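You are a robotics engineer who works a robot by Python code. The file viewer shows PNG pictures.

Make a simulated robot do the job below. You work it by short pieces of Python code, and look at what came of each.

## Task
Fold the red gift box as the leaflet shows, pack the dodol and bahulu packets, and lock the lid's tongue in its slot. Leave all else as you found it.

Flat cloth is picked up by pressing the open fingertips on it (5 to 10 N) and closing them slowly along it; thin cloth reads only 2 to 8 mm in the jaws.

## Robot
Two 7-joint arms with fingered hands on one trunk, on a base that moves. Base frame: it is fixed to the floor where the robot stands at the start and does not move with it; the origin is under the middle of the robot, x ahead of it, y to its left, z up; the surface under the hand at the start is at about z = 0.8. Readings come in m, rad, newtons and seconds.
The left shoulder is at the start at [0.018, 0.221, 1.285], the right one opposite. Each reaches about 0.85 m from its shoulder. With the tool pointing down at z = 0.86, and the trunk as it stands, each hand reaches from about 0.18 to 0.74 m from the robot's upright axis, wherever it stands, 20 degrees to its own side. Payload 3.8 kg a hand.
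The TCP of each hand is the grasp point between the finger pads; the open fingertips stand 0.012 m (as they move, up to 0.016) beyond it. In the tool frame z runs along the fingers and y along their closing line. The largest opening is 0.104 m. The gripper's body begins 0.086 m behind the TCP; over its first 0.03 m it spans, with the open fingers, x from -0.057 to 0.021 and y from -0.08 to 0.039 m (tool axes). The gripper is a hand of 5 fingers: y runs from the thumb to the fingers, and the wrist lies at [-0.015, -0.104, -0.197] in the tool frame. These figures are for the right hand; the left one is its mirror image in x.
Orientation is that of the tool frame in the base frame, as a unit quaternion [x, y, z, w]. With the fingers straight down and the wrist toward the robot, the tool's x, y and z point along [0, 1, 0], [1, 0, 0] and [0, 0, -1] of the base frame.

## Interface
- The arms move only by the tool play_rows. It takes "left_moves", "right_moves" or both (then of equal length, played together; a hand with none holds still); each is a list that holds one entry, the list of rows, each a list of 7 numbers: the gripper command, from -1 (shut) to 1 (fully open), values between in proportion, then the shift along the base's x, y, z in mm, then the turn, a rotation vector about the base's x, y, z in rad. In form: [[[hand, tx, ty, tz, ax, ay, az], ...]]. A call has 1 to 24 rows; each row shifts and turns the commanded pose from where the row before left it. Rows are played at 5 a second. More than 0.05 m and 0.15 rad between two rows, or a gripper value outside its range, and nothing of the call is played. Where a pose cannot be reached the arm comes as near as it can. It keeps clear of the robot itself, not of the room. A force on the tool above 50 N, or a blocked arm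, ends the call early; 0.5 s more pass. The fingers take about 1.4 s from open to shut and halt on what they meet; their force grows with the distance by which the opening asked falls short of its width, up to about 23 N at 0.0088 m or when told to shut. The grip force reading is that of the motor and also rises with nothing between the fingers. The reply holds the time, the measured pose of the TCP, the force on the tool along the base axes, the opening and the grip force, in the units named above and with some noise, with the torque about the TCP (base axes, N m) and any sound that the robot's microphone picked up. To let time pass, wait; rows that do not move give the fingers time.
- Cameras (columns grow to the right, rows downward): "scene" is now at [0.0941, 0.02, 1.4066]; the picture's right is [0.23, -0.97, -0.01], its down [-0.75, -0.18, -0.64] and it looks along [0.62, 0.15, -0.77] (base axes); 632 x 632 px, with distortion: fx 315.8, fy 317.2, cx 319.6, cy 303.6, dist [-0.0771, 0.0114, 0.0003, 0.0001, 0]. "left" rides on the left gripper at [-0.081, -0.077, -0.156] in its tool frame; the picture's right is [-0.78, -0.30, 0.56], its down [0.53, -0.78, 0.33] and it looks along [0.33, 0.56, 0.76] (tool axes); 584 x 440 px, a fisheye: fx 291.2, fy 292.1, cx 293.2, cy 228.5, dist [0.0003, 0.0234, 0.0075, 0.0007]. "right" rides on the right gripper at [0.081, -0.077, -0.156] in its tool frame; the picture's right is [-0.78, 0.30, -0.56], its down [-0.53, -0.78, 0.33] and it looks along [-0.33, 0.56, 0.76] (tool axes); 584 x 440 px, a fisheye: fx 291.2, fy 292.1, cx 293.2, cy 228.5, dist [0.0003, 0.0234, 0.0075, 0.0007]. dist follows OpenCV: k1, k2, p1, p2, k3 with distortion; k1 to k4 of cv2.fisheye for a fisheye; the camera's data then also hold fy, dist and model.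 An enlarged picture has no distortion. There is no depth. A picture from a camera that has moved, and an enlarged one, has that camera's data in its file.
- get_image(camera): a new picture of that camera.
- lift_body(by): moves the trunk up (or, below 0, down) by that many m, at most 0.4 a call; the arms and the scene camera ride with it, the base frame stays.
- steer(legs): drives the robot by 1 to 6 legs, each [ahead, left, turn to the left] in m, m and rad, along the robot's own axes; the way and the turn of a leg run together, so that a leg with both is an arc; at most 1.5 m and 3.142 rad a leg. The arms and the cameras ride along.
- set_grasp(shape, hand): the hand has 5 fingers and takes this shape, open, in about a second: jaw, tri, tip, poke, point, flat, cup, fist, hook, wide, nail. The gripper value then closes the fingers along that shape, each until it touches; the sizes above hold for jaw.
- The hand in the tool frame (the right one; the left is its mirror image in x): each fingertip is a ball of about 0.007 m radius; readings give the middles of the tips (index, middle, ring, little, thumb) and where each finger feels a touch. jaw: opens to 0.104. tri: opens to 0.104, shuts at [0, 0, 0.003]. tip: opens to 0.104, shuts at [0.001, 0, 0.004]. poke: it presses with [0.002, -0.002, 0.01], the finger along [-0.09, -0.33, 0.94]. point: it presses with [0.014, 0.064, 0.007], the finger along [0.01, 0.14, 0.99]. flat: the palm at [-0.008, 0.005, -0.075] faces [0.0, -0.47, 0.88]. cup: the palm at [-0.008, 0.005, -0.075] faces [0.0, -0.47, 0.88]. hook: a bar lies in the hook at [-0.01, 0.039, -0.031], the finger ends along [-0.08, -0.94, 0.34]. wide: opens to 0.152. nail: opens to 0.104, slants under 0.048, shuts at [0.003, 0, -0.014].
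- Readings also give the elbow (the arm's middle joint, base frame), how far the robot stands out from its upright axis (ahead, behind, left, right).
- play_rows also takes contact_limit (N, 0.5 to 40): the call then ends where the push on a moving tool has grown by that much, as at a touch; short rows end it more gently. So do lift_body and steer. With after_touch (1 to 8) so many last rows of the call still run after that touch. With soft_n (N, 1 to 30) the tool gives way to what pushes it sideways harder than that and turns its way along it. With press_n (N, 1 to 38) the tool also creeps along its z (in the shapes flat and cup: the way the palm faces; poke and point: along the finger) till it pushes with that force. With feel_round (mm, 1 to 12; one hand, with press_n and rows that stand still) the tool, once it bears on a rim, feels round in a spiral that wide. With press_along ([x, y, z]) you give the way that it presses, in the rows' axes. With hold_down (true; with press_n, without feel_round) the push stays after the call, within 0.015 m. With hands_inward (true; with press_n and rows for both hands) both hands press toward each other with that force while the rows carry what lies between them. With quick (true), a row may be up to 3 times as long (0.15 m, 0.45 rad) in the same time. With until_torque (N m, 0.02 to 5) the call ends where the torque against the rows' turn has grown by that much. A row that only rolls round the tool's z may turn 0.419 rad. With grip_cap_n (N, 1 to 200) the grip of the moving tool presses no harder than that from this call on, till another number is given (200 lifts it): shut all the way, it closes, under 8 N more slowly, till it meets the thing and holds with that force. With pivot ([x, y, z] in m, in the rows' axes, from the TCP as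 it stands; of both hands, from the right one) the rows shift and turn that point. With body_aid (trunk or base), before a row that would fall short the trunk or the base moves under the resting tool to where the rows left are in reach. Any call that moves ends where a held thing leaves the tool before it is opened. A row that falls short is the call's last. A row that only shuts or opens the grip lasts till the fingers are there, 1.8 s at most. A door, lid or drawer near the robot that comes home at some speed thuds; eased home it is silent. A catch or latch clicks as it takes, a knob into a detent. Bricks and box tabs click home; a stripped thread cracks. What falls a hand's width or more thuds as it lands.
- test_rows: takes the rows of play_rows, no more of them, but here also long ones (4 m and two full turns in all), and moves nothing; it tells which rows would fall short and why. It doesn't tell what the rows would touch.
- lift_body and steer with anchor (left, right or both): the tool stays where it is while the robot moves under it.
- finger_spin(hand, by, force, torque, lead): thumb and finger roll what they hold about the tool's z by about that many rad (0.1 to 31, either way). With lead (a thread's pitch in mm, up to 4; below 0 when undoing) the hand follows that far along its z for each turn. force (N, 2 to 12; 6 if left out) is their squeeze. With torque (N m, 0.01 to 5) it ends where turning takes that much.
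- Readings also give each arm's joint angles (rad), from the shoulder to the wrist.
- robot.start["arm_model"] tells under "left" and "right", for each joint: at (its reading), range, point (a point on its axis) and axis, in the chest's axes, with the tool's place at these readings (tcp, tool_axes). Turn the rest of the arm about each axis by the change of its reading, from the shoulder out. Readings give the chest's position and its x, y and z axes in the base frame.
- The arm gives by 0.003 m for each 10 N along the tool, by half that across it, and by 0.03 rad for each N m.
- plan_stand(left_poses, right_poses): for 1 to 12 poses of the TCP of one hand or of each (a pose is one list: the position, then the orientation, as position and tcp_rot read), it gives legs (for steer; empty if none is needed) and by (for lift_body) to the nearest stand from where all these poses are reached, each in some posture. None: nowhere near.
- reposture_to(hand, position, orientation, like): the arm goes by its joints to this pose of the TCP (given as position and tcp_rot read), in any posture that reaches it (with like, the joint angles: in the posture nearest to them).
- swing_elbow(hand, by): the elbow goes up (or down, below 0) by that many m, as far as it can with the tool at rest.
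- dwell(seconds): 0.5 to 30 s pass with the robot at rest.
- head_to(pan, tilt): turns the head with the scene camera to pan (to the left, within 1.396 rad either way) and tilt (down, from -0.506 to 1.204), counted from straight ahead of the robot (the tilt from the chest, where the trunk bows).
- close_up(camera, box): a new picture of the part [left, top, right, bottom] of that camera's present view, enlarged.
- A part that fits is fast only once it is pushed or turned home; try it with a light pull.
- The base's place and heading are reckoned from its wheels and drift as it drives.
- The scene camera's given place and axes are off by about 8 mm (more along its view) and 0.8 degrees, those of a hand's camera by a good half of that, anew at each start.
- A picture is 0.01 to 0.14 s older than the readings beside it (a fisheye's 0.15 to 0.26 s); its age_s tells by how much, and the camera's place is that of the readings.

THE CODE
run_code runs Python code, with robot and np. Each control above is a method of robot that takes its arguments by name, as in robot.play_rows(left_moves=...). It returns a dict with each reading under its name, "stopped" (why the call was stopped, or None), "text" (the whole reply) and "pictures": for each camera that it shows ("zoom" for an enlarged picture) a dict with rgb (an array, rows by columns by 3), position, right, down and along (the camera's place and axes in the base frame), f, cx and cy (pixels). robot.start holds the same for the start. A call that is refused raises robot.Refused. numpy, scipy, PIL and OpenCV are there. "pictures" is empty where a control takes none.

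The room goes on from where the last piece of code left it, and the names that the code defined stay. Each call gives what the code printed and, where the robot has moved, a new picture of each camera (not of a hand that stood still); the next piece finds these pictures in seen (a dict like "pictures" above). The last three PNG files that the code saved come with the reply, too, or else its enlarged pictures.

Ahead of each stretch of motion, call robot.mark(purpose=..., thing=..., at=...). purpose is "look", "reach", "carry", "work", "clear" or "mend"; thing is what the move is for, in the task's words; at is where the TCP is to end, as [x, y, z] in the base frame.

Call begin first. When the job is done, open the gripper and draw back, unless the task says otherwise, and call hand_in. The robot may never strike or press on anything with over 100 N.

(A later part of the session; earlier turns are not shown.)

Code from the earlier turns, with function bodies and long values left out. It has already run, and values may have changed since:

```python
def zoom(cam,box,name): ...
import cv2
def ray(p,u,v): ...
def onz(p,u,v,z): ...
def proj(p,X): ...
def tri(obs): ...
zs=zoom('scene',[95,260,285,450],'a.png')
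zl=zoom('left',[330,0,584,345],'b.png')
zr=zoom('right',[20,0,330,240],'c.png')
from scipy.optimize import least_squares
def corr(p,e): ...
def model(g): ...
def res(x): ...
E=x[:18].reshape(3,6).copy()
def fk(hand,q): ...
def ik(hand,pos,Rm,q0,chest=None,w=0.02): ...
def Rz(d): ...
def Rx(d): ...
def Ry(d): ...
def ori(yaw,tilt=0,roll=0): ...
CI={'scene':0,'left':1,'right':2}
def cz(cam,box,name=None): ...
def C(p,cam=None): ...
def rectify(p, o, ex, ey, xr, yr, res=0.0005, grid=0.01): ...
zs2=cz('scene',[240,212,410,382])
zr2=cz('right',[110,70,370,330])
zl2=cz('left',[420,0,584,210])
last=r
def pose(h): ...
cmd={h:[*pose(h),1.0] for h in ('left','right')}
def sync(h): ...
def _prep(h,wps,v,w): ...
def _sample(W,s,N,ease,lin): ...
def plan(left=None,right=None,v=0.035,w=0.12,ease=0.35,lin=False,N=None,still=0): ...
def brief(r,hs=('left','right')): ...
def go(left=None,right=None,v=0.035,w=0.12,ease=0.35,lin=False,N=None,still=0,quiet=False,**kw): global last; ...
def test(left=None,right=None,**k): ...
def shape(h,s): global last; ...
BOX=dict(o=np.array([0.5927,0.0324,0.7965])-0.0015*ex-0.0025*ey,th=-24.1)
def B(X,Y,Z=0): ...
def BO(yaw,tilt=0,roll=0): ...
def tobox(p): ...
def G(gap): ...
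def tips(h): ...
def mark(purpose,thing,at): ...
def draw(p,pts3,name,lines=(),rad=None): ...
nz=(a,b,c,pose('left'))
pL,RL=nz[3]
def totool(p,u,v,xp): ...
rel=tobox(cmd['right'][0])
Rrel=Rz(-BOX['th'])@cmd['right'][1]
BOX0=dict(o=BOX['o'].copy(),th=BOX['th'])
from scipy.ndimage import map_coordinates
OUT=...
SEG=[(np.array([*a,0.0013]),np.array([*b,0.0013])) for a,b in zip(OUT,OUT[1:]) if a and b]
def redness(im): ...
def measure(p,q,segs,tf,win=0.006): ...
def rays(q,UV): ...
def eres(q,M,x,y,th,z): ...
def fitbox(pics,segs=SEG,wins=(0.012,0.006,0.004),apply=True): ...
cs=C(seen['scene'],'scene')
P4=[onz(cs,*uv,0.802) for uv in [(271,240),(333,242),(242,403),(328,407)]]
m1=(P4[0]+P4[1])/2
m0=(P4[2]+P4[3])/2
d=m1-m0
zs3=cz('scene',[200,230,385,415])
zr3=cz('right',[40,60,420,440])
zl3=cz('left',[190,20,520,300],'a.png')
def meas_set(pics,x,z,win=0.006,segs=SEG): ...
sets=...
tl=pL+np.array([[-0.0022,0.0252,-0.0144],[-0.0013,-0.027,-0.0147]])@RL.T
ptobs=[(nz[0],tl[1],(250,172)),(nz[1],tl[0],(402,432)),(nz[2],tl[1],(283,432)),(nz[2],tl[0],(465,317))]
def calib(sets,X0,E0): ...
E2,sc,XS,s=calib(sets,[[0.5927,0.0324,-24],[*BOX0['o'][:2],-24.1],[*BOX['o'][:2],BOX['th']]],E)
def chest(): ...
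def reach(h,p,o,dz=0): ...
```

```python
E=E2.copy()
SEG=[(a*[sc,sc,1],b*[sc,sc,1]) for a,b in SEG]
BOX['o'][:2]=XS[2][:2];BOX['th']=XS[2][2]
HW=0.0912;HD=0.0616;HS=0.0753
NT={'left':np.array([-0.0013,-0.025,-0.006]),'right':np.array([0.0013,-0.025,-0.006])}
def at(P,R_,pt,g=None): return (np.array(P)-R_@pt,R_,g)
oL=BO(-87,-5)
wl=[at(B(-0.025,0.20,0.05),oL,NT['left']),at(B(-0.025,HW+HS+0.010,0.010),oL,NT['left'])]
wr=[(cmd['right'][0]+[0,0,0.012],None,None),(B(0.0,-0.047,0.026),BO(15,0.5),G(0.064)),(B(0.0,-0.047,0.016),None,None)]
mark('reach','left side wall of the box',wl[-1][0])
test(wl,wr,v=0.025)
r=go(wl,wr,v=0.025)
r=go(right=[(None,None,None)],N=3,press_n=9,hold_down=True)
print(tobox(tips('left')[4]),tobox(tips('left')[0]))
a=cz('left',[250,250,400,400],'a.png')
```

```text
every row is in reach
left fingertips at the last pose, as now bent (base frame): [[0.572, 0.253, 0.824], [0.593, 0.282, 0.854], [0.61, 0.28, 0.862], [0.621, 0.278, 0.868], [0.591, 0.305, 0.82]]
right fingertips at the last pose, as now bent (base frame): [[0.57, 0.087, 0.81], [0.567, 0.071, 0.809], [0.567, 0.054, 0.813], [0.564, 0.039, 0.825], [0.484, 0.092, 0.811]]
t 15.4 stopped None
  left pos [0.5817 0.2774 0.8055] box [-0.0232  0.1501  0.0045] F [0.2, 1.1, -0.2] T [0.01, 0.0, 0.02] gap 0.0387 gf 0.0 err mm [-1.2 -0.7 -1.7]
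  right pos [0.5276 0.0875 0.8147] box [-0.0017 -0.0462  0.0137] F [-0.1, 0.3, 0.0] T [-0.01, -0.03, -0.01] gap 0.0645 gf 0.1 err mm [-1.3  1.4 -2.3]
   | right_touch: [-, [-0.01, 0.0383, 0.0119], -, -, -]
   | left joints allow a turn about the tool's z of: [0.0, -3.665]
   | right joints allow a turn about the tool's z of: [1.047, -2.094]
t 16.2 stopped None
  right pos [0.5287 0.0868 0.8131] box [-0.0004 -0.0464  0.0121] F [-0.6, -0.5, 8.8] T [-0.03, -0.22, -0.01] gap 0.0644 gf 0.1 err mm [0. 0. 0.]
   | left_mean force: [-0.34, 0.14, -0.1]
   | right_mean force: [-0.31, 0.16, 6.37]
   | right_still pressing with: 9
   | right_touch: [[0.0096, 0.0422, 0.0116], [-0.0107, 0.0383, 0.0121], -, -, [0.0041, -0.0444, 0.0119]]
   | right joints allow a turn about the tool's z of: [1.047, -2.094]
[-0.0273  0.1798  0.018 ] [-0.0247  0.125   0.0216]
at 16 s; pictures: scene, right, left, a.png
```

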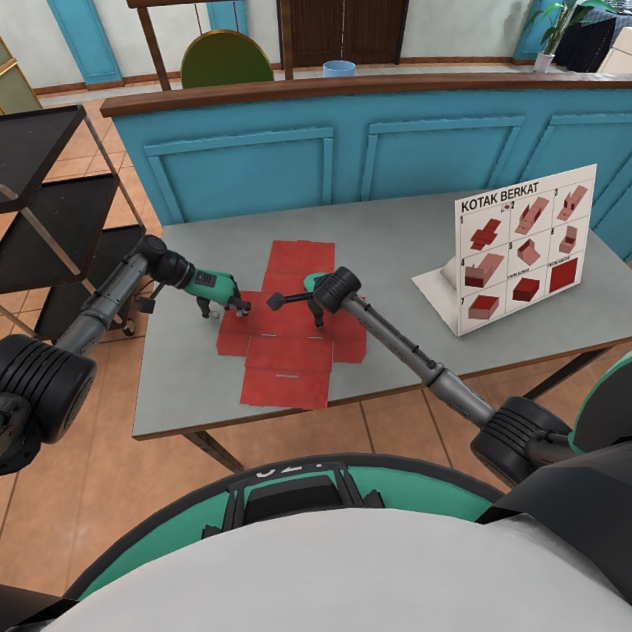

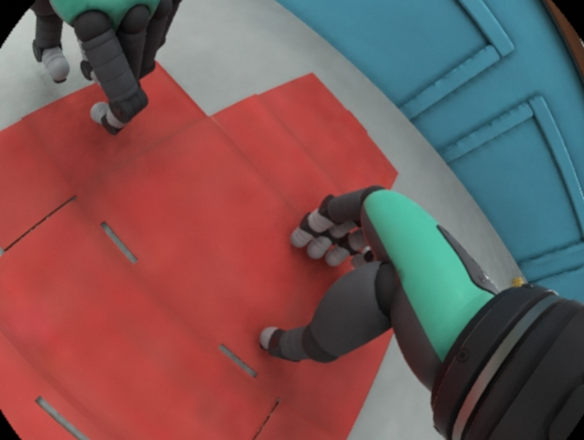

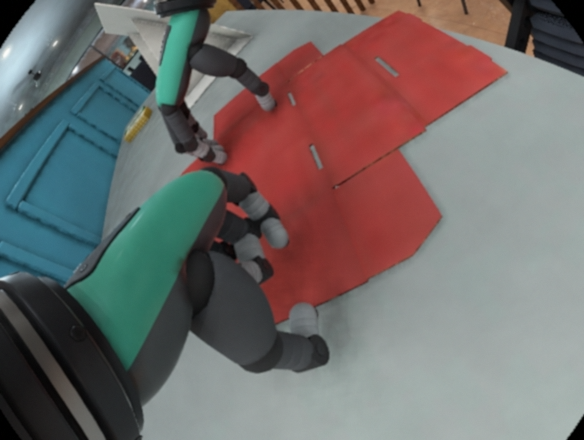

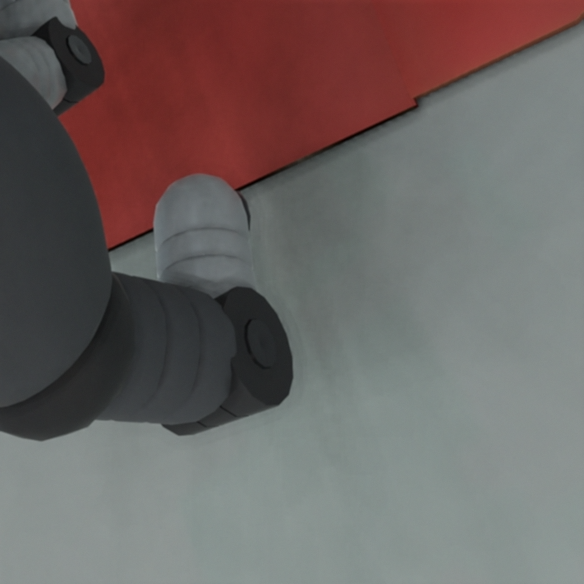

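```python
mark('work','left side wall of the box',B(-0.023,0.135,-0.004))
r=go(left=[(cmd['left'][0]+[0,0,-0.008],None,None)],N=3,still=3,press_n=3)
print(tobox(tips('left')[4]),last['left_fingertips'])
r=go(left=[(cmd['left'][0]+Rz(BOX['th'])@[0,-0.016,0],None,None)],N=6,still=2,press_n=3)
print(tobox(tips('left')[4]),last['left_fingertips'],last['right_contact_force'])
a=cz('left',[250,250,400,400],'a.png')
b=cz('scene',[185,275,275,365],'b.png')
```

```text
t 17.6 stopped None
  left pos [0.5817 0.2771 0.7943] box [-0.0231  0.1498 -0.0067] F [-0.8, 0.1, 3.5] T [0.08, -0.04, 0.01] gap 0.0403 gf 0.1 err mm [0. 0. 0.]
   | left_mean force: [-0.13, 0.37, 2.53]
   | left_touch: [-, -, -, -, [0.0034, -0.0307, -0.008]]
   | right_mean force: [-0.55, 0.75, 8.89]
   | right_still pressing with: 9
   | right_touch: [-, [-0.0098, 0.0378, 0.0117], -, -, [0.0033, -0.0442, 0.0106]]
   | left joints allow a turn about the tool's z of: [0.0, -3.491]
[-0.0263  0.1788  0.006 ] [[-0.002, 0.0271, -0.014], [0.0093, -0.0034, -0.0473], [0.0248, -0.0065, -0.056], [0.0359, -0.0081, -0.0622], [-0.0016, -0.0279, -0.0152]]
t 19.8 stopped None
  left pos [0.5761 0.2657 0.7958] box [-0.024   0.1371 -0.0052] F [2.3, 7.1, 0.0] T [-0.01, -0.01, 0.0] gap 0.0409 gf 0.0 err mm [0. 0. 0.]
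   | left_mean force: [2.19, 7.48, 2.41]
   | left_touch: [-, -, -, -, [-0.0005, -0.0234, -0.0069]]
   | right_mean force: [-1.45, -3.25, 9.75]
   | right_still pressing with: 9
   | right_touch: [-, [-0.0092, 0.0411, 0.0114], -, -, -]
   | left joints allow a turn about the tool's z of: [0.0, -2.793]
[-0.0296  0.1663  0.0074] [[-0.002, 0.0271, -0.014], [0.0093, -0.0034, -0.0473], [0.0248, -0.0065, -0.056], [0.0359, -0.0081, -0.0622], [-0.004, -0.0283, -0.015]] [-0.9, -4.2, 9.3]
at 20 s; pictures: scene, left, a.png, b.png
```

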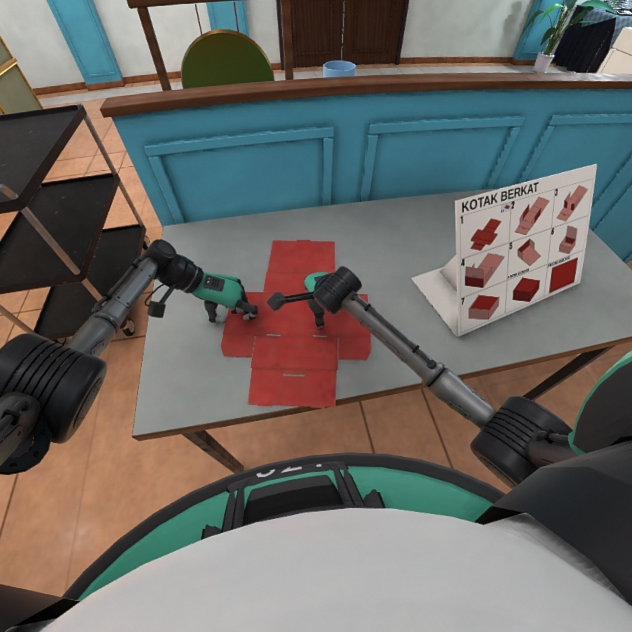

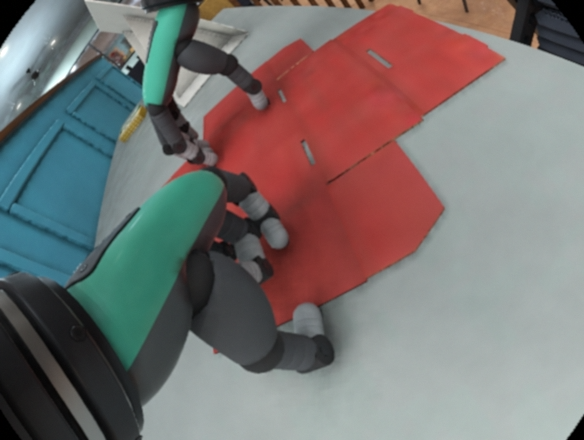

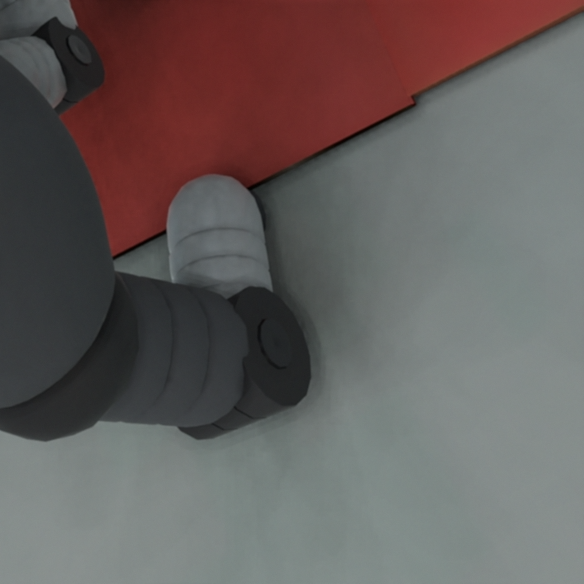

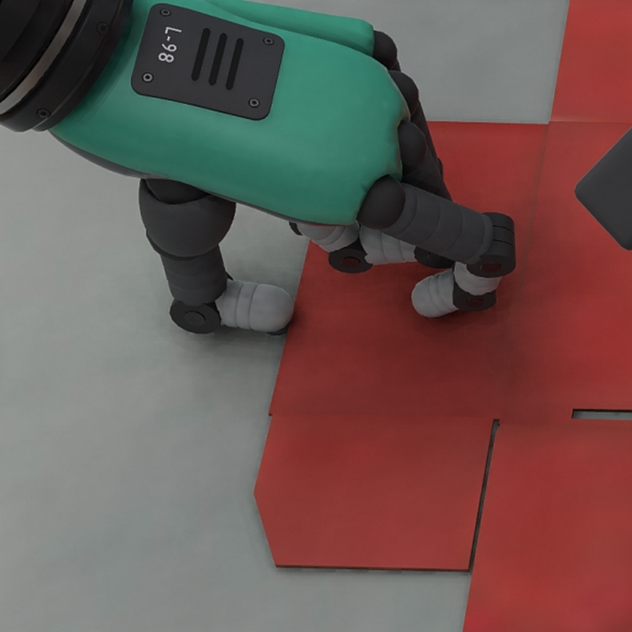

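```python
Rb=Rz(BOX['th']+3)
p0=cmd['left'][0].copy()
r=go(left=[(p0+Rb@[0,-0.0006,0.004],None,None),(p0+Rb@[0,-0.0014,0.008],None,None),(p0+Rb@[0,-0.0026,0.013],None,None)],N=5,ease=0,still=2)
print(tobox(tips('left')[4]),last['left_fingertips'],last['right_contact_force'])
a=cz('left',[250,250,400,400],'a.png')
b=cz('scene',[185,275,275,365],'b.png')
```

```text
t 21.8 stopped None
  left pos [0.5755 0.2627 0.8086] box [-0.0234  0.1341  0.0076] F [1.3, 4.1, -0.2] T [-0.02, -0.01, 0.02] gap 0.0414 gf 0.1 err mm [ 0.3 -0.5 -0.2]
   | left_mean force: [1.07, 4.46, 0.06]
   | left_touch: [-, -, -, -, [0.0005, -0.0219, -0.0086]]
   | right_mean force: [1.08, -2.82, 8.98]
   | right_still pressing with: 9
   | right_touch: [-, [-0.0099, 0.0387, 0.0123], -, -, [0.0039, -0.0451, 0.012]]
   | left joints allow a turn about the tool's z of: [0.175, -2.793]
[-0.0273  0.1631  0.0216] [[-0.002, 0.0271, -0.014], [0.0093, -0.0034, -0.0473], [0.0248, -0.0065, -0.056], [0.0359, -0.0081, -0.0622], [-0.0023, -0.0279, -0.0163]] [1.6, -3.3, 10.0]
at 22 s; pictures: scene, left, a.png, b.png
```

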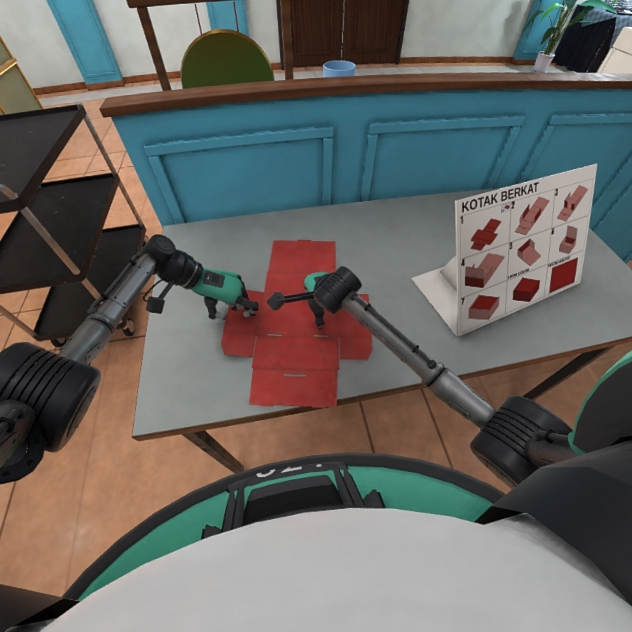

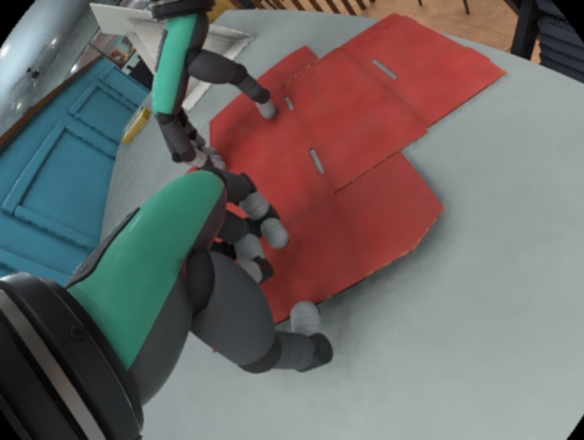

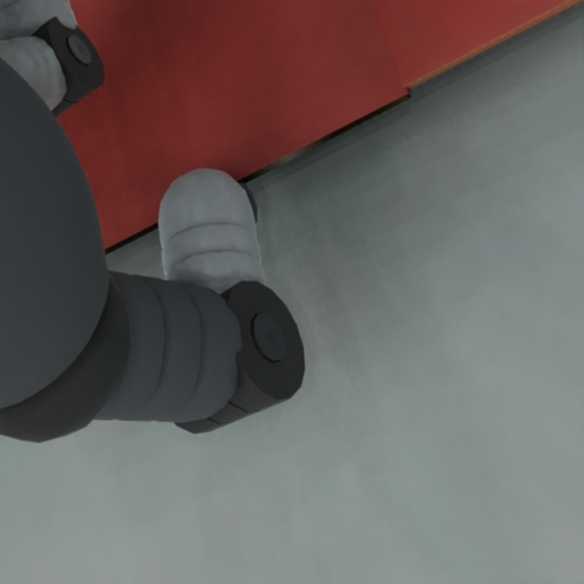

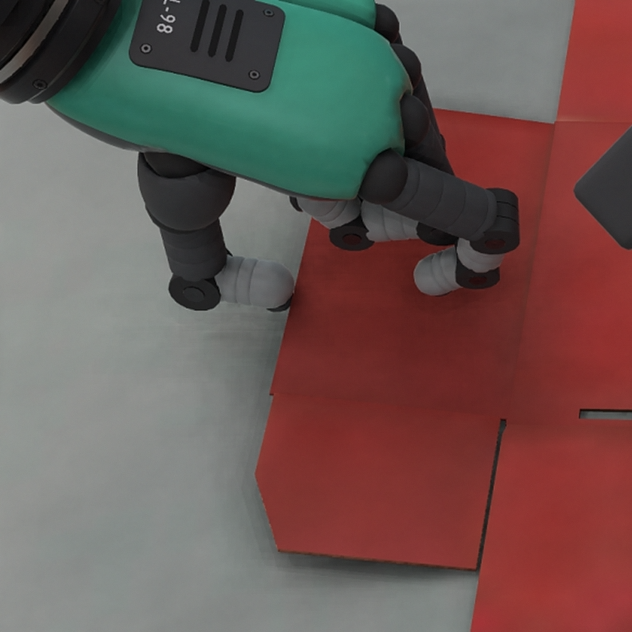

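```python
def sel(f): return [s for s in SEG if f((s[0]+s[1])/2)]
noL=sel(lambda m:m[1]<0.093 and not (abs(m[0]-HD)<0.002 and m[1]>0))
def snap(): return cz('scene',[190,215,400,425])
zs4=snap();BOX['th']+=3.5;BOX['o'][:2]+=Rz(BOX['th'])[:2,:2]@[0,-0.007]
fitbox([zs4],noL);fitbox([cz('right',[0,40,420,440])],noL,apply=False);fitbox([cz('left',[190,0,520,330])],noL,apply=False)
pt=np.array([-0.0005,-0.0225,-0.008])
p,R_=pose('left');c=tobox(p+R_@pt);print('contact',c,'r',np.hypot(c[1]-HW,c[2]-0.0007),'phi',np.degrees(np.arctan2(c[2]-0.0007,c[1]-HW)))
print('right',tobox(pose('right')[0]))
```

```text
fit [  0.5415   0.1198 -20.9742] [129] rms [np.float64(0.0003)]
fit [  0.5404   0.1209 -21.34  ] [85] rms [np.float64(0.0003)]
fit [  0.5385   0.1243 -21.3024] [75] rms [np.float64(0.0004)]
contact [-0.0207  0.1687  0.0137] r 0.07859189534210184 phi 9.547483636034428
right [ 0.0013 -0.0362  0.0124]
at 22 s; pictures: 062_zoom.png, 063_zoom.png, 064_zoom.png
```

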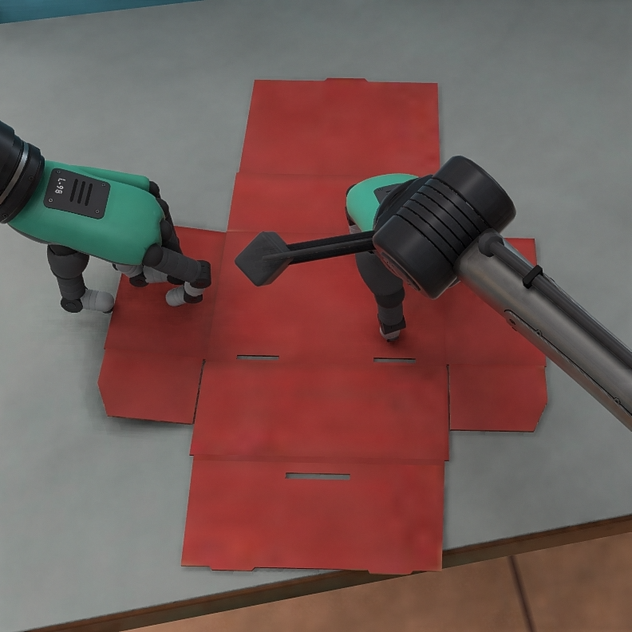

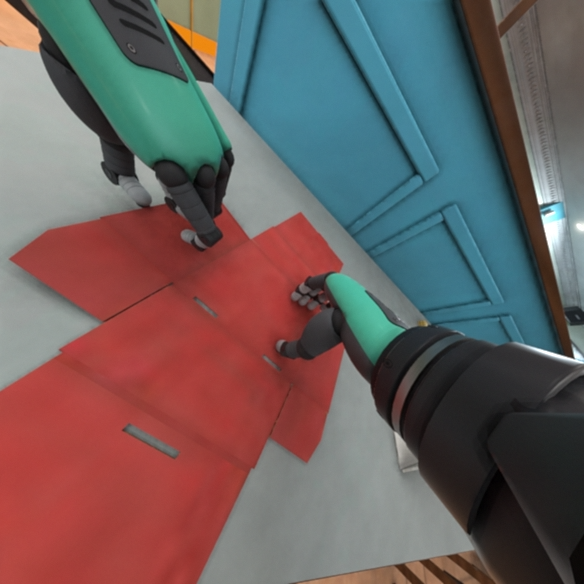

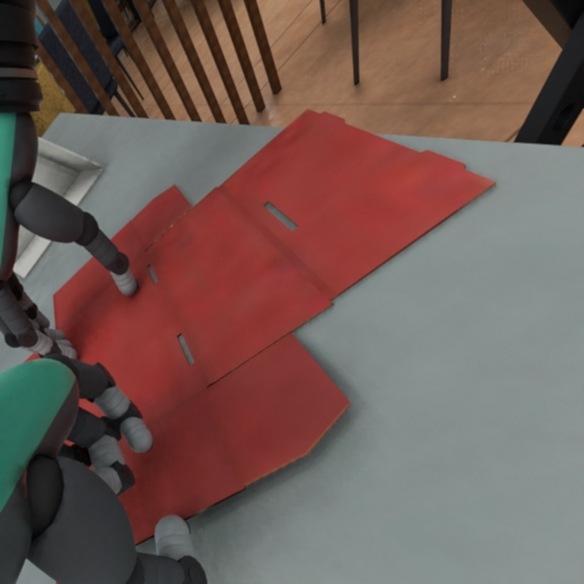

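```python
Rb=Rz(BOX['th']);p0=cmd['left'][0].copy()
def arcd(r,a0,a1,side=1): 
    a0,a1=np.radians([a0,a1]);return Rb@np.array([0,side*r*(np.cos(a1)-np.cos(a0)),r*(np.sin(a1)-np.sin(a0))])
wl=[(p0+arcd(0.0753,10,a),None,None) for a in (17,24,31,38)]
r=go(left=wl,N=6,ease=0.1)
a=cz('scene',[185,265,285,365],'a.png')
p1=cmd['left'][0].copy()
r=go(left=[(p1+Rb@[0,0.010,-0.006],None,None),(p1+Rb@[0,0.020,-0.022],None,None),(p1+Rb@[0,0.022,-0.038],None,None)],N=5)
b=cz('scene',[185,265,285,365],'b.png');c=cz('right',[40,0,240,200],'c.png')
print(tobox(tips('left')[4]))
```

```text
t 23.5 stopped None
  left pos [0.569  0.2463 0.8413] box [-0.0196  0.128   0.0403] F [-0.6, -0.5, 0.8] T [-0.01, 0.0, -0.02] gap 0.0405 gf 0.1 err mm [-0.9 -3.1 -0.8]
   | right_still pressing with: 9
   | right_touch: [[0.0088, 0.0374, 0.0126], [-0.0092, 0.0388, 0.0123], -, -, [0.0023, -0.0416, 0.0113]]
   | left joints allow a turn about the tool's z of: [0.349, -2.793]
t 25.2 stopped None
  left pos [0.5761 0.2663 0.8039] box [-0.0201  0.1492  0.0029] F [0.1, -0.1, 0.3] T [-0.04, 0.0, -0.01] gap 0.0404 gf 0.0 err mm [-1.7 -3.6 -0.2]
   | right_still pressing with: 9
   | right_touch: [[0.0086, 0.0383, 0.0121], [-0.0106, 0.0387, 0.0115], -, -, [0.0031, -0.0419, 0.0122]]
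   | left joints allow a turn about the tool's z of: [0.0, -2.793]
[-0.0239  0.1785  0.0149]
at 25 s; pictures: scene, left, a.png, b.png, c.png
```

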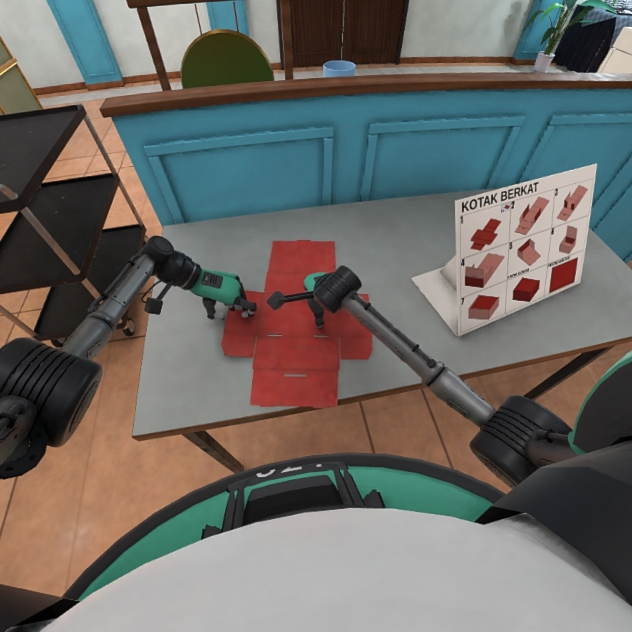

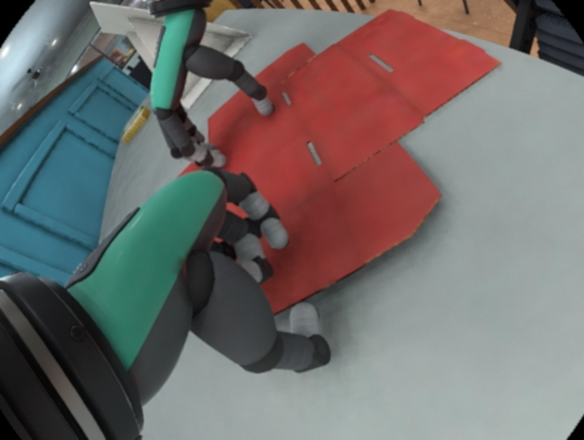

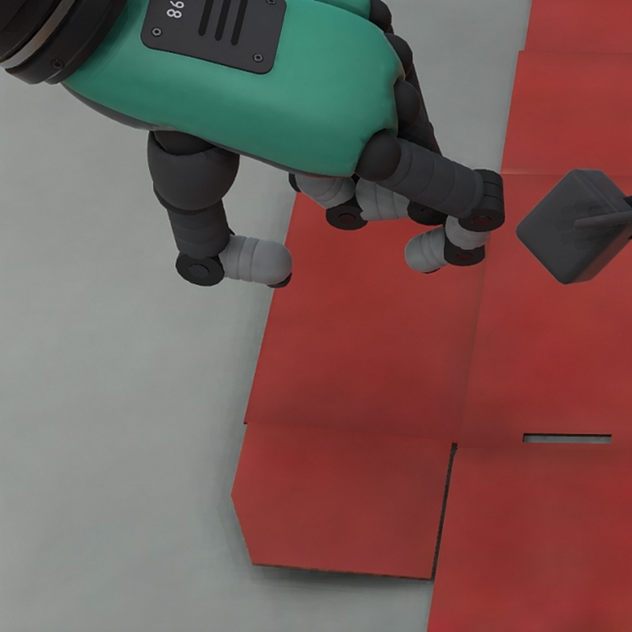

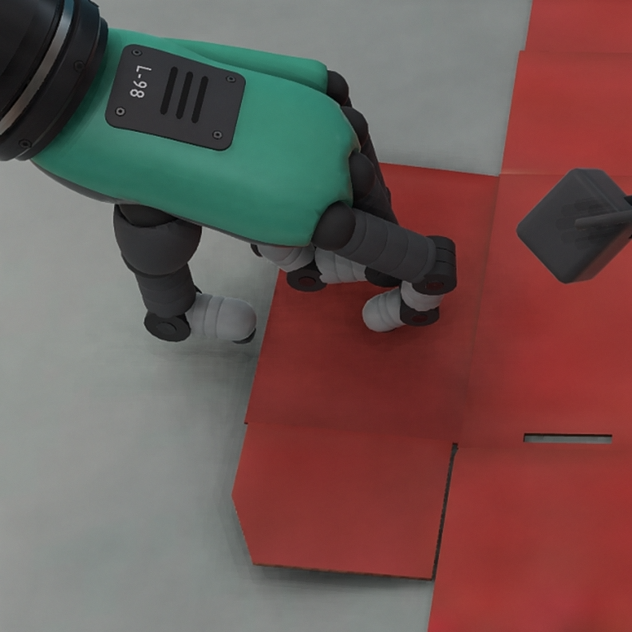

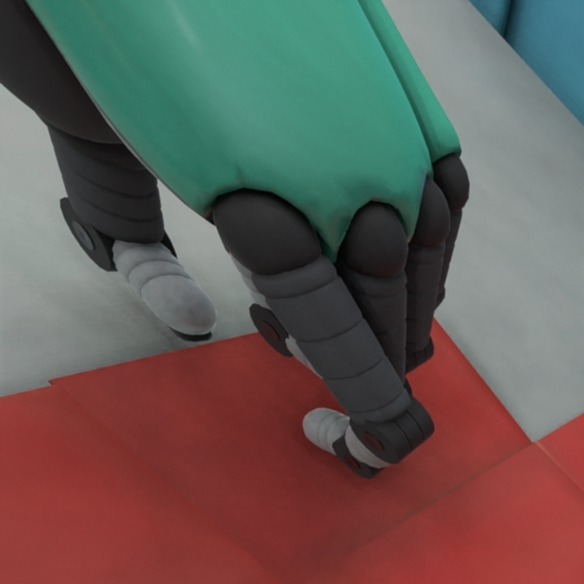

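```python
ANG=dict(L=0,R=0,eL=0,eR=0,f=0,s1=0,s2=0,b=0,l=0)
HF=0.0783;WS=0.004;LI=0.0748;HB=0.0674;LL=0.120;LE=0.0545
def boxmodel(A):
    P={};Z=np.array([0,0,1.]);X_=np.array([1.,0,0]);Y_=np.array([0,1.,0]);z0=0.0013*Z
    cs=lambda a:(np.cos(np.radians(a)),np.sin(np.radians(a)))
    for k,sg in (('L',1),('R',-1)):
        c,s=cs(A[k]);u=sg*c*Y_+s*Z;n=-sg*s*Y_+c*Z
        bf=np.array([-HD,sg*HW,0])+z0;bb=np.array([HD,sg*HW,0])+z0
        P['bf'+k]=bf;P['bb'+k]=bb;P['tf'+k]=bf+u*HS;P['tb'+k]=bb+u*HS
        c,s=cs(A['e'+k]);e=-c*X_+s*n
        P['e0'+k]=bf+u*0.0025+e*LE;P['e1'+k]=bf+u*0.0625+e*LE;P['e2'+k]=bf+u*0.0743+e*0.029
        c,s=cs(A['f']);d=-c*X_+s*Z;P['ft'+k]=bf+d*HF
        c,s=cs(A['f']+A['s1']);q=P['ft'+k]+(-c*X_+s*Z)*WS-sg*0.0025*Y_;P['st'+k]=q
        c,s=cs(A['f']+A['s1']+A['s2']);d=-c*X_+s*Z;P['in'+k]=q+d*LI-sg*0.003*Y_
        P['sl'+k]=q+d*0.010;P['sl'+k][1]=sg*0.0223
        P['tab'+k]=q+d*(LI+0.0025);P['tab'+k][1]=sg*0.0515
        c,s=cs(A['b']);P['bt'+k]=bb+(c*X_+s*Z)*HB
        c,s=cs(A['b']+A['l']);P['lid'+k]=P['bt'+k]+(c*X_+s*Z)*LL-sg*0.003*Y_
        P['tg'+k]=P['bt'+k]+(c*X_+s*Z)*(LL+0.0045);P['tg'+k][1]=sg*0.018
    return P
LINES=[(a+k,b+k) for k in 'LR' for a,b in [('bf','bb'),('bb','tb'),('tb','tf'),('tf','bf'),('tf','e2'),('e2','e1'),('e1','e0'),('e0','bf'),('bf','ft'),('st','in'),('bb','bt'),('bt','lid')]]+[(a+'L',a+'R') for a in ('bf','bb','ft','in','bt','lid','sl','tg')]
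def overlay(p,name,A=None,pts3=()):
    P=boxmodel(A or ANG);draw(p,pts3,name,[(B(*P[a]),B(*P[b])) for a,b in LINES],rad=0.007)
def fitang(obs,keys,pose_=False,apply=True):
    x0=[ANG[k] for k in keys]+([BOX['o'][0],BOX['o'][1],BOX['th']] if pose_ else [])
    def f(x):
        A=dict(ANG);A.update(zip(keys,x));P=boxmodel(A)
        o,th=(np.array([x[-3],x[-2],BOX['o'][2]]),x[-1]) if pose_ else (BOX['o'],BOX['th'])
        out=[]
        for p,d in obs:
            q=C(p)
            for k,uv in d.items():
                oo,dd=ray(q,*uv);v=o+Rz(th)@P[k]-oo;out+=list((v-dd*(v@dd))*1000)
        return np.array(out)
    s=least_squares(f,x0,x_scale='jac')
    print(dict(zip(keys,s.x.round(1))),s.x[len(keys):],'res mm',np.linalg.norm(s.fun.reshape(-1,3),axis=1).round(1))
    if apply:
        ANG.update(zip(keys,s.x))
        if pose_: BOX['o'][:2]=s.x[-3:-1];BOX['th']=s.x[-1]
zs5=snap();fitbox([zs5],noL)
fitang([(b,{'tfL':(245,423),'e1L':(254,565),'e0L':(433,578),'e2L':(232,494)}),(c,{'tfL':(49,381),'tbL':(434,318)})],['L','eL'])
overlay(b,'a.png',pts3=tips('left')[[0,4]])
print(tobox(tips('left')[0]),last['left_fingertips'])
```

```text
fit [  0.5406   0.1196 -20.6051] [128] rms [np.float64(0.0003)]
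{'L': np.float64(6.6), 'eL': np.float64(1.1)} [] res mm [1.3 0.9 1.3 1.3 2.  8.6]
[-0.0196  0.124   0.0192] [[-0.002, 0.0271, -0.014], [0.0093, -0.0034, -0.0473], [0.0248, -0.0065, -0.056], [0.0359, -0.0081, -0.0622], [-0.0027, -0.0282, -0.0145]]
at 25 s; pictures: a.png
```

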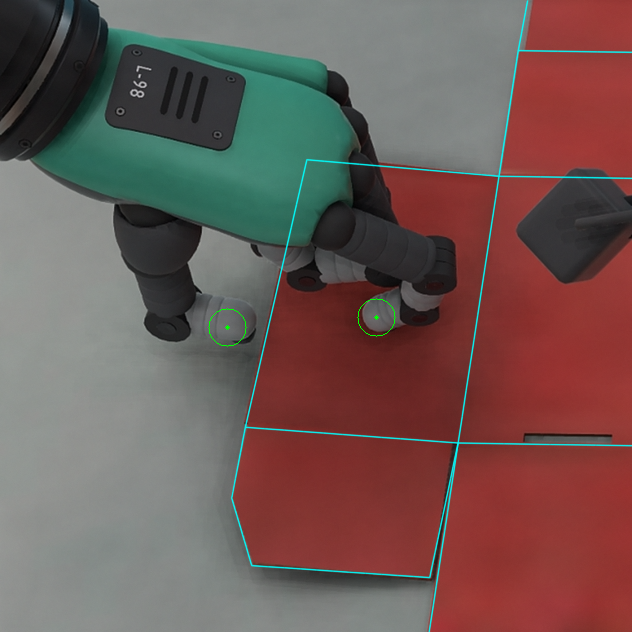

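```python
TB={'left':np.array([-0.002,-0.028,-0.0147]),'right':np.array([0.002,-0.028,-0.0147])}
def pol(X,rho,th_,sg=1,off=0.0): 
    t=np.radians(th_);return B(X,sg*(HW+off+rho*np.cos(t)),0.0013+rho*np.sin(t))
o1=BO(-87,-12)
wl=[at(B(-0.024,0.181,0.0085),o1,TB['left']),at(B(-0.024,0.173,0.0075),o1,TB['left'])]
r=go(left=wl,N=5,ease=0.2,lin=True)
a=cz('left',[250,250,400,400],'a.png')
wl=[at(pol(-0.024,rho,t,1,0.002),BO(-87,tl_),TB['left']) for rho,t,tl_ in [(0.078,10,-14),(0.077,18,-16),(0.074,28,-18),(0.068,40,-18)]]
r=go(left=wl,N=7,ease=0.2)
b=cz('scene',[185,265,285,365],'b.png');print(tobox(tips('left')[4]))
```

```text
t 26.5 stopped None
  left pos [0.57   0.2575 0.8001] box [-0.021   0.1395 -0.0009] F [-0.5, -0.4, -0.1] T [0.01, 0.01, 0.01] gap 0.0404 gf 0.0 err mm [-1.7 -2.8  0.2]
   | right_still pressing with: 9
   | right_touch: [[0.0093, 0.0386, 0.0116], [-0.0108, 0.039, 0.011], -, -, [0.0028, -0.0418, 0.0113]]
   | left joints allow a turn about the tool's z of: [0.0, -2.793]
t 28.2 stopped None
  left pos [0.5603 0.2304 0.8412] box [-0.0205  0.1107  0.0402] F [1.1, 1.8, -0.6] T [-0.02, 0.01, -0.01] gap 0.0413 gf 0.0 err mm [-1.4 -3.3  0.5]
   | left_touch: [-, -, -, -, [-0.0018, -0.0228, -0.018]]
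   | right_still pressing with: 9
   | right_touch: [[0.0084, 0.0395, 0.0116], [-0.0107, 0.0386, 0.0119], -, -, [0.0028, -0.0435, 0.0118]]
   | left joints allow a turn about the tool's z of: [0.175, -2.793]
[-0.0248  0.1418  0.0451]
at 28 s; pictures: scene, left, a.png, b.png
```

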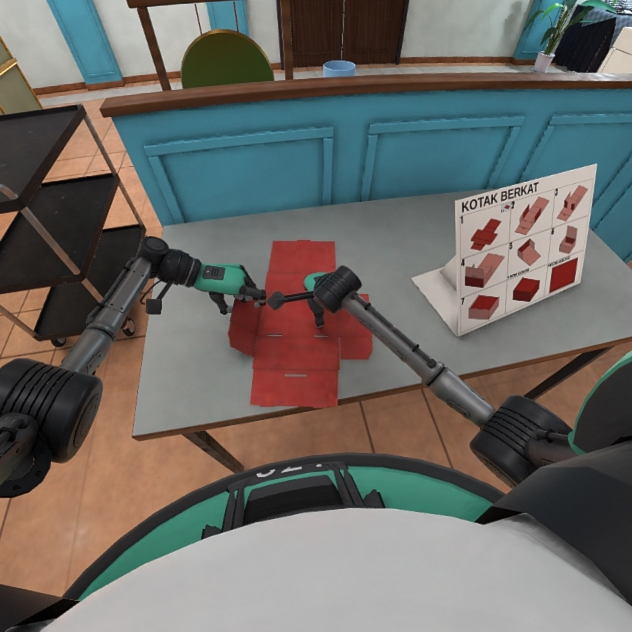

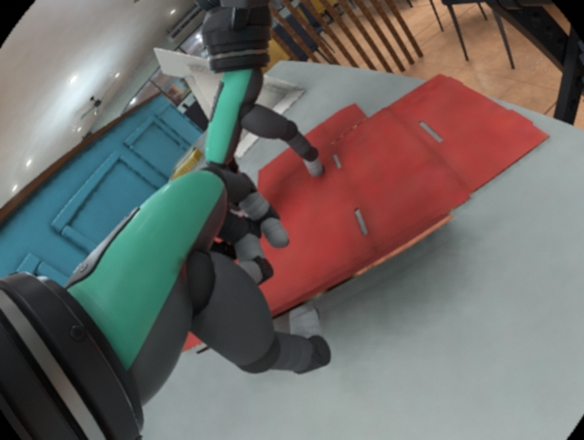

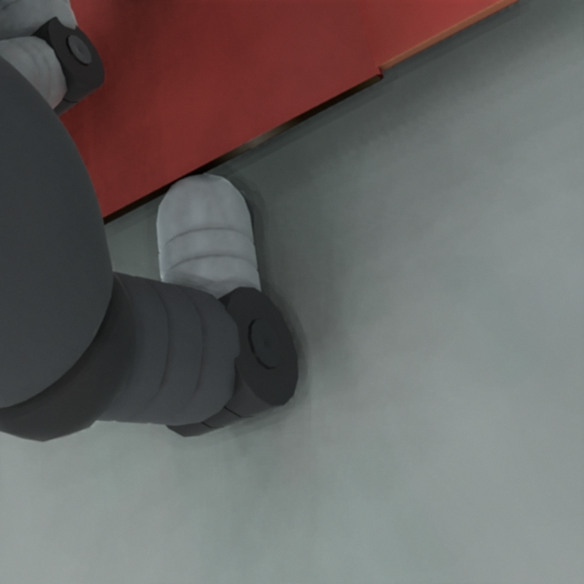

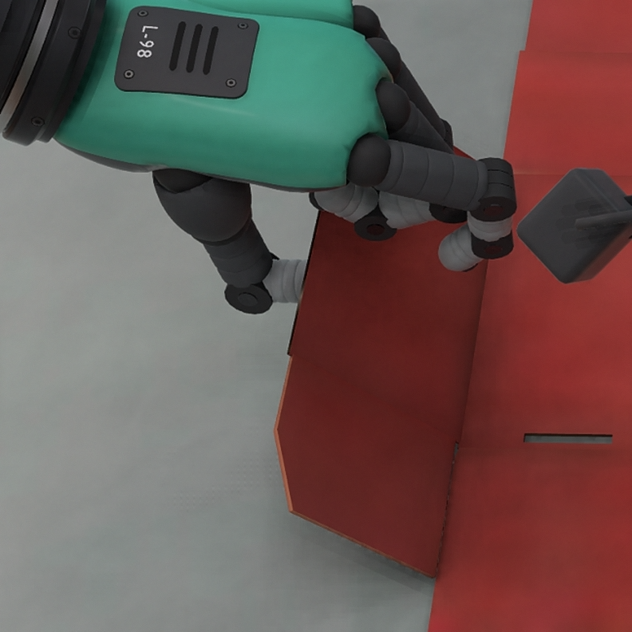

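```python
sync('left')
def tb(h,gap): 
    t=TB[h].copy();t[1]=-(gap/2+0.0075);return t
def wallpts(h,X,sg,yaw,lst,off=0.0):
    return [at(pol(X,rho,t,sg,off),BO(yaw,tl_),tb(h,gp),G(gp)) for rho,t,tl_,gp in lst]
wl=wallpts('left',-0.024,1,-87,[(0.063,55,-21,0.036),(0.06,70,-24,0.03),(0.06,85,-27,0.026),(0.06,100,-28,0.024)],0.002)
mark('work','left side wall of the box',wl[-1][0])
test(wl,v=0.012)
r=go(left=wl,v=0.011,still=2)
print(tobox(tips('left')[4]),last['left_fingertips'])
a=cz('scene',[205,265,305,365],'a.png')
r=go(left=wallpts('left',-0.024,1,-87,[(0.06,85,-27,0.024),(0.06,72,-25,0.024)],0.002),v=0.01)
b=cz('scene',[205,265,305,365],'b.png');c=cz('right',[40,0,280,240],'c.png')
```

```text
every row is in reach
left fingertips at the last pose, as now bent (base frame): [[0.536, 0.166, 0.882], [0.56, 0.203, 0.897], [0.577, 0.205, 0.904], [0.588, 0.205, 0.908], [0.551, 0.212, 0.857]]
t 30.3 stopped None
  left pos [0.5429 0.182  0.8562] box [-0.0198  0.0593  0.0552] F [0.6, 0.6, -0.1] T [0.0, 0.0, -0.02] gap 0.0252 gf 0.0 err mm [ 1.   0.1 -1.4]
   | left_mean force: [0.42, 0.99, 0.27]
   | left_touch: [-, -, -, -, [0.0015, -0.0161, -0.0054]]
   | right_mean force: [0.29, -1.32, 9.17]
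   | right_still pressing with: 9
   | right_touch: [[0.0086, 0.0397, 0.0128], [-0.0107, 0.0391, 0.0111], -, -, [0.0033, -0.043, 0.0123]]
   | left joints allow a turn about the tool's z of: [0.175, -2.618]
[-0.0223  0.0848  0.0574] [[-0.0022, 0.0188, -0.0143], [0.0086, -0.0039, -0.0483], [0.0248, -0.0065, -0.056], [0.0359, -0.0081, -0.0622], [-0.0013, -0.0216, -0.014]]
t 31.5 stopped None
  left pos [0.5541 0.2106 0.8534] box [-0.0194  0.09    0.0524] F [0.1, 0.2, -0.6] T [0.01, 0.03, -0.02] gap 0.0245 gf 0.0 err mm [ 2.   1.4 -0.9]
   | left_touch: [-, -, -, -, [-0.0003, -0.0132, -0.0089]]
   | right_still pressing with: 9
   | right_touch: [[0.0091, 0.0396, 0.0122], [-0.011, 0.039, 0.0104], -, -, [0.0028, -0.0431, 0.0129]]
   | left joints allow a turn about the tool's z of: [0.175, -2.793]
at 32 s; pictures: scene, left, a.png, b.png, c.png
```

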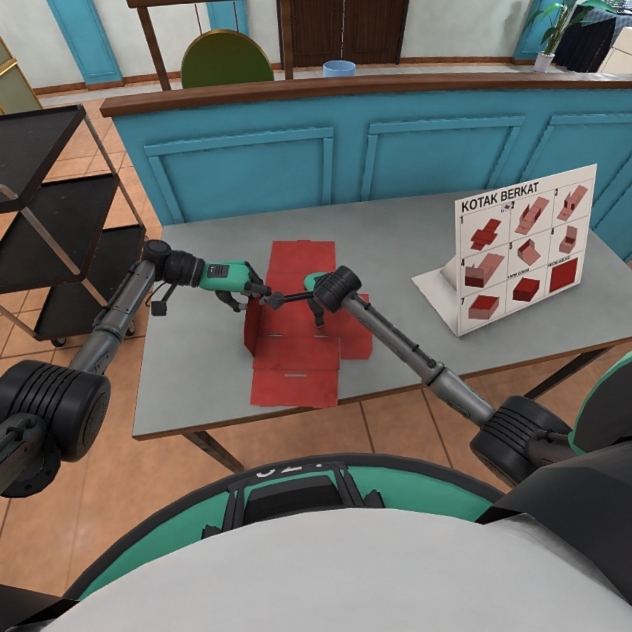

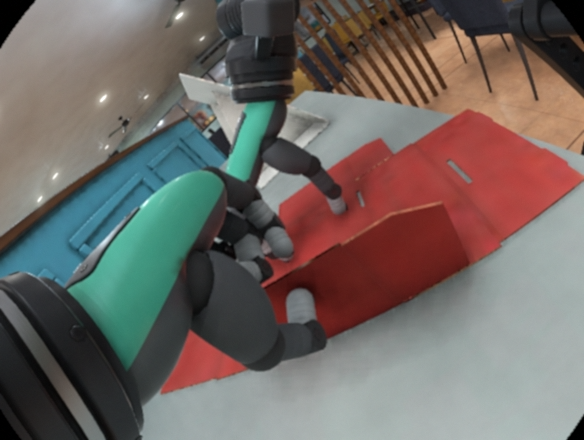

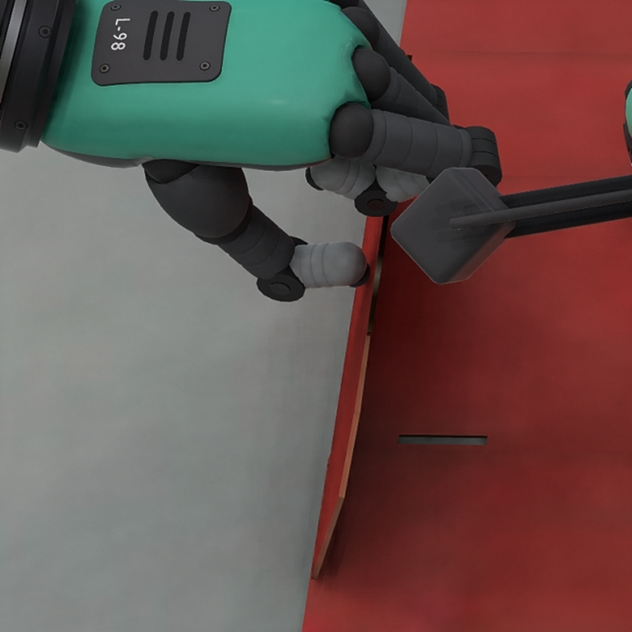

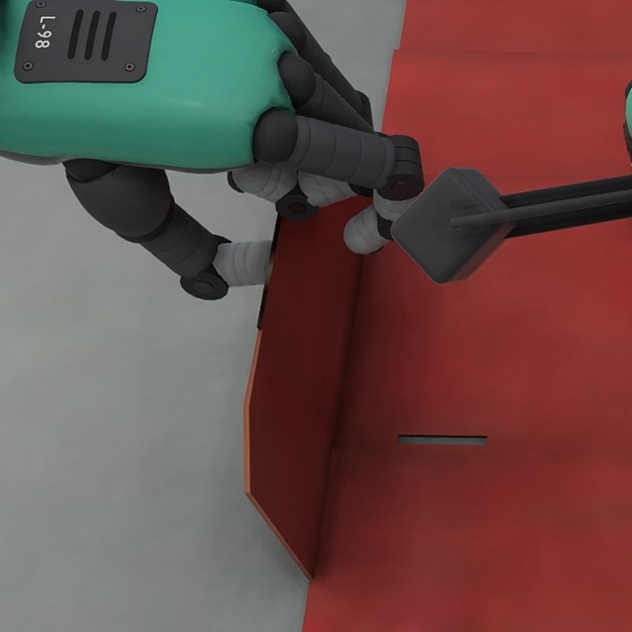

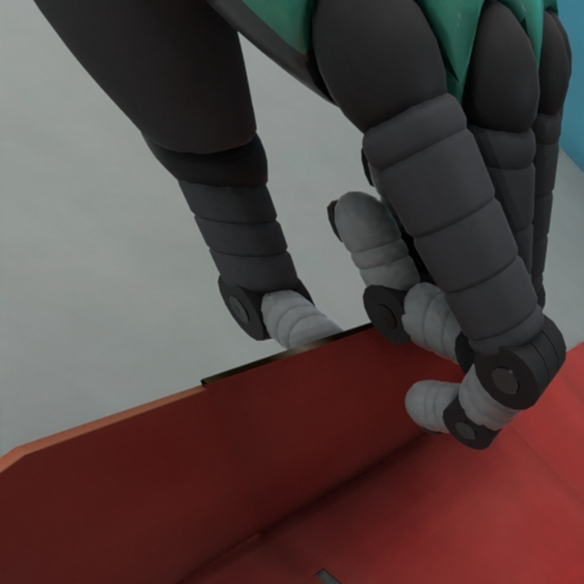

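```python
fitang([(a,{'tfL':(368,335),'e1L':(342,497),'e0L':(315,579)})],['L','eL'],apply=False)
fitang([(b,{'tfL':(261,328),'e1L':(249,492),'e0L':(312,579),'e2L':(248,402)}),(c,{'tfL':(203,386),'e2L':(22,457)})],['L','eL'])
print(tobox(tips('left')[4]),tobox(tips('left')[0]))
rr=robot.get_image(camera='left');print([l for l in rr['text'].split('\n') if 'touch' in l or 'force' in l])
```

```text
{'L': np.float64(107.6), 'eL': np.float64(0.9)} [] res mm [0.7 0.3 0.3]
{'L': np.float64(82.6), 'eL': np.float64(-0.0)} [] res mm [2.2 1.6 1.1 2.2 3.8 4.5]
[-0.0225  0.1132  0.0577] [-0.0211  0.0789  0.0733]
[]
at 32 s; pictures: none, as the robot has not moved
```

```python
sync('left')
wl=wallpts('left',-0.024,1,-87,[(0.061,92,-30,0.024),(0.062,112,-36,0.024)],0.002)
r=go(left=wl,v=0.013,still=1)
a=cz('scene',[205,265,305,365],'a.png');print(tobox(tips('left')[4]))
r=go(left=wallpts('left',-0.024,1,-87,[(0.062,92,-30,0.028),(0.066,72,-26,0.034)],0.002),v=0.013)
b=cz('scene',[205,265,305,365],'b.png');print(tobox(tips('left')[4]))
```

```text
t 32.8 stopped None
  left pos [0.5368 0.1695 0.8609] box [-0.0211  0.0454  0.0599] F [-0.6, 1.5, 0.5] T [-0.02, 0.03, 0.01] gap 0.0239 gf 0.0 err mm [-0.5 -0.1  1.5]
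   | left_touch: [-, -, -, -, [0.0005, -0.0139, -0.0062]]
   | right_still pressing with: 9
   | right_touch: [[0.009, 0.039, 0.0121], [-0.0105, 0.039, 0.0108], -, -, [0.0032, -0.0432, 0.0111]]
   | left joints allow a turn about the tool's z of: [0.0, -2.793]
[-0.0243  0.0706  0.0608]
t 34.1 stopped None
  left pos [0.551  0.2061 0.864 ] box [-0.0207  0.0847  0.063 ] F [-0.3, 0.1, -0.4] T [0.01, 0.03, -0.01] gap 0.0343 gf 0.1 err mm [-0.4 -0.5  1.4]
   | left_touch: [-, -, -, -, [-0.0002, -0.0201, -0.0109]]
   | right_still pressing with: 9
   | right_touch: [[0.0088, 0.0395, 0.0116], [-0.0107, 0.0395, 0.0115], -, -, [0.0032, -0.0427, 0.0127]]
   | left joints allow a turn about the tool's z of: [0.349, -2.793]
[-0.0235  0.1134  0.064 ]
at 34 s; pictures: scene, left, a.png, b.png
```

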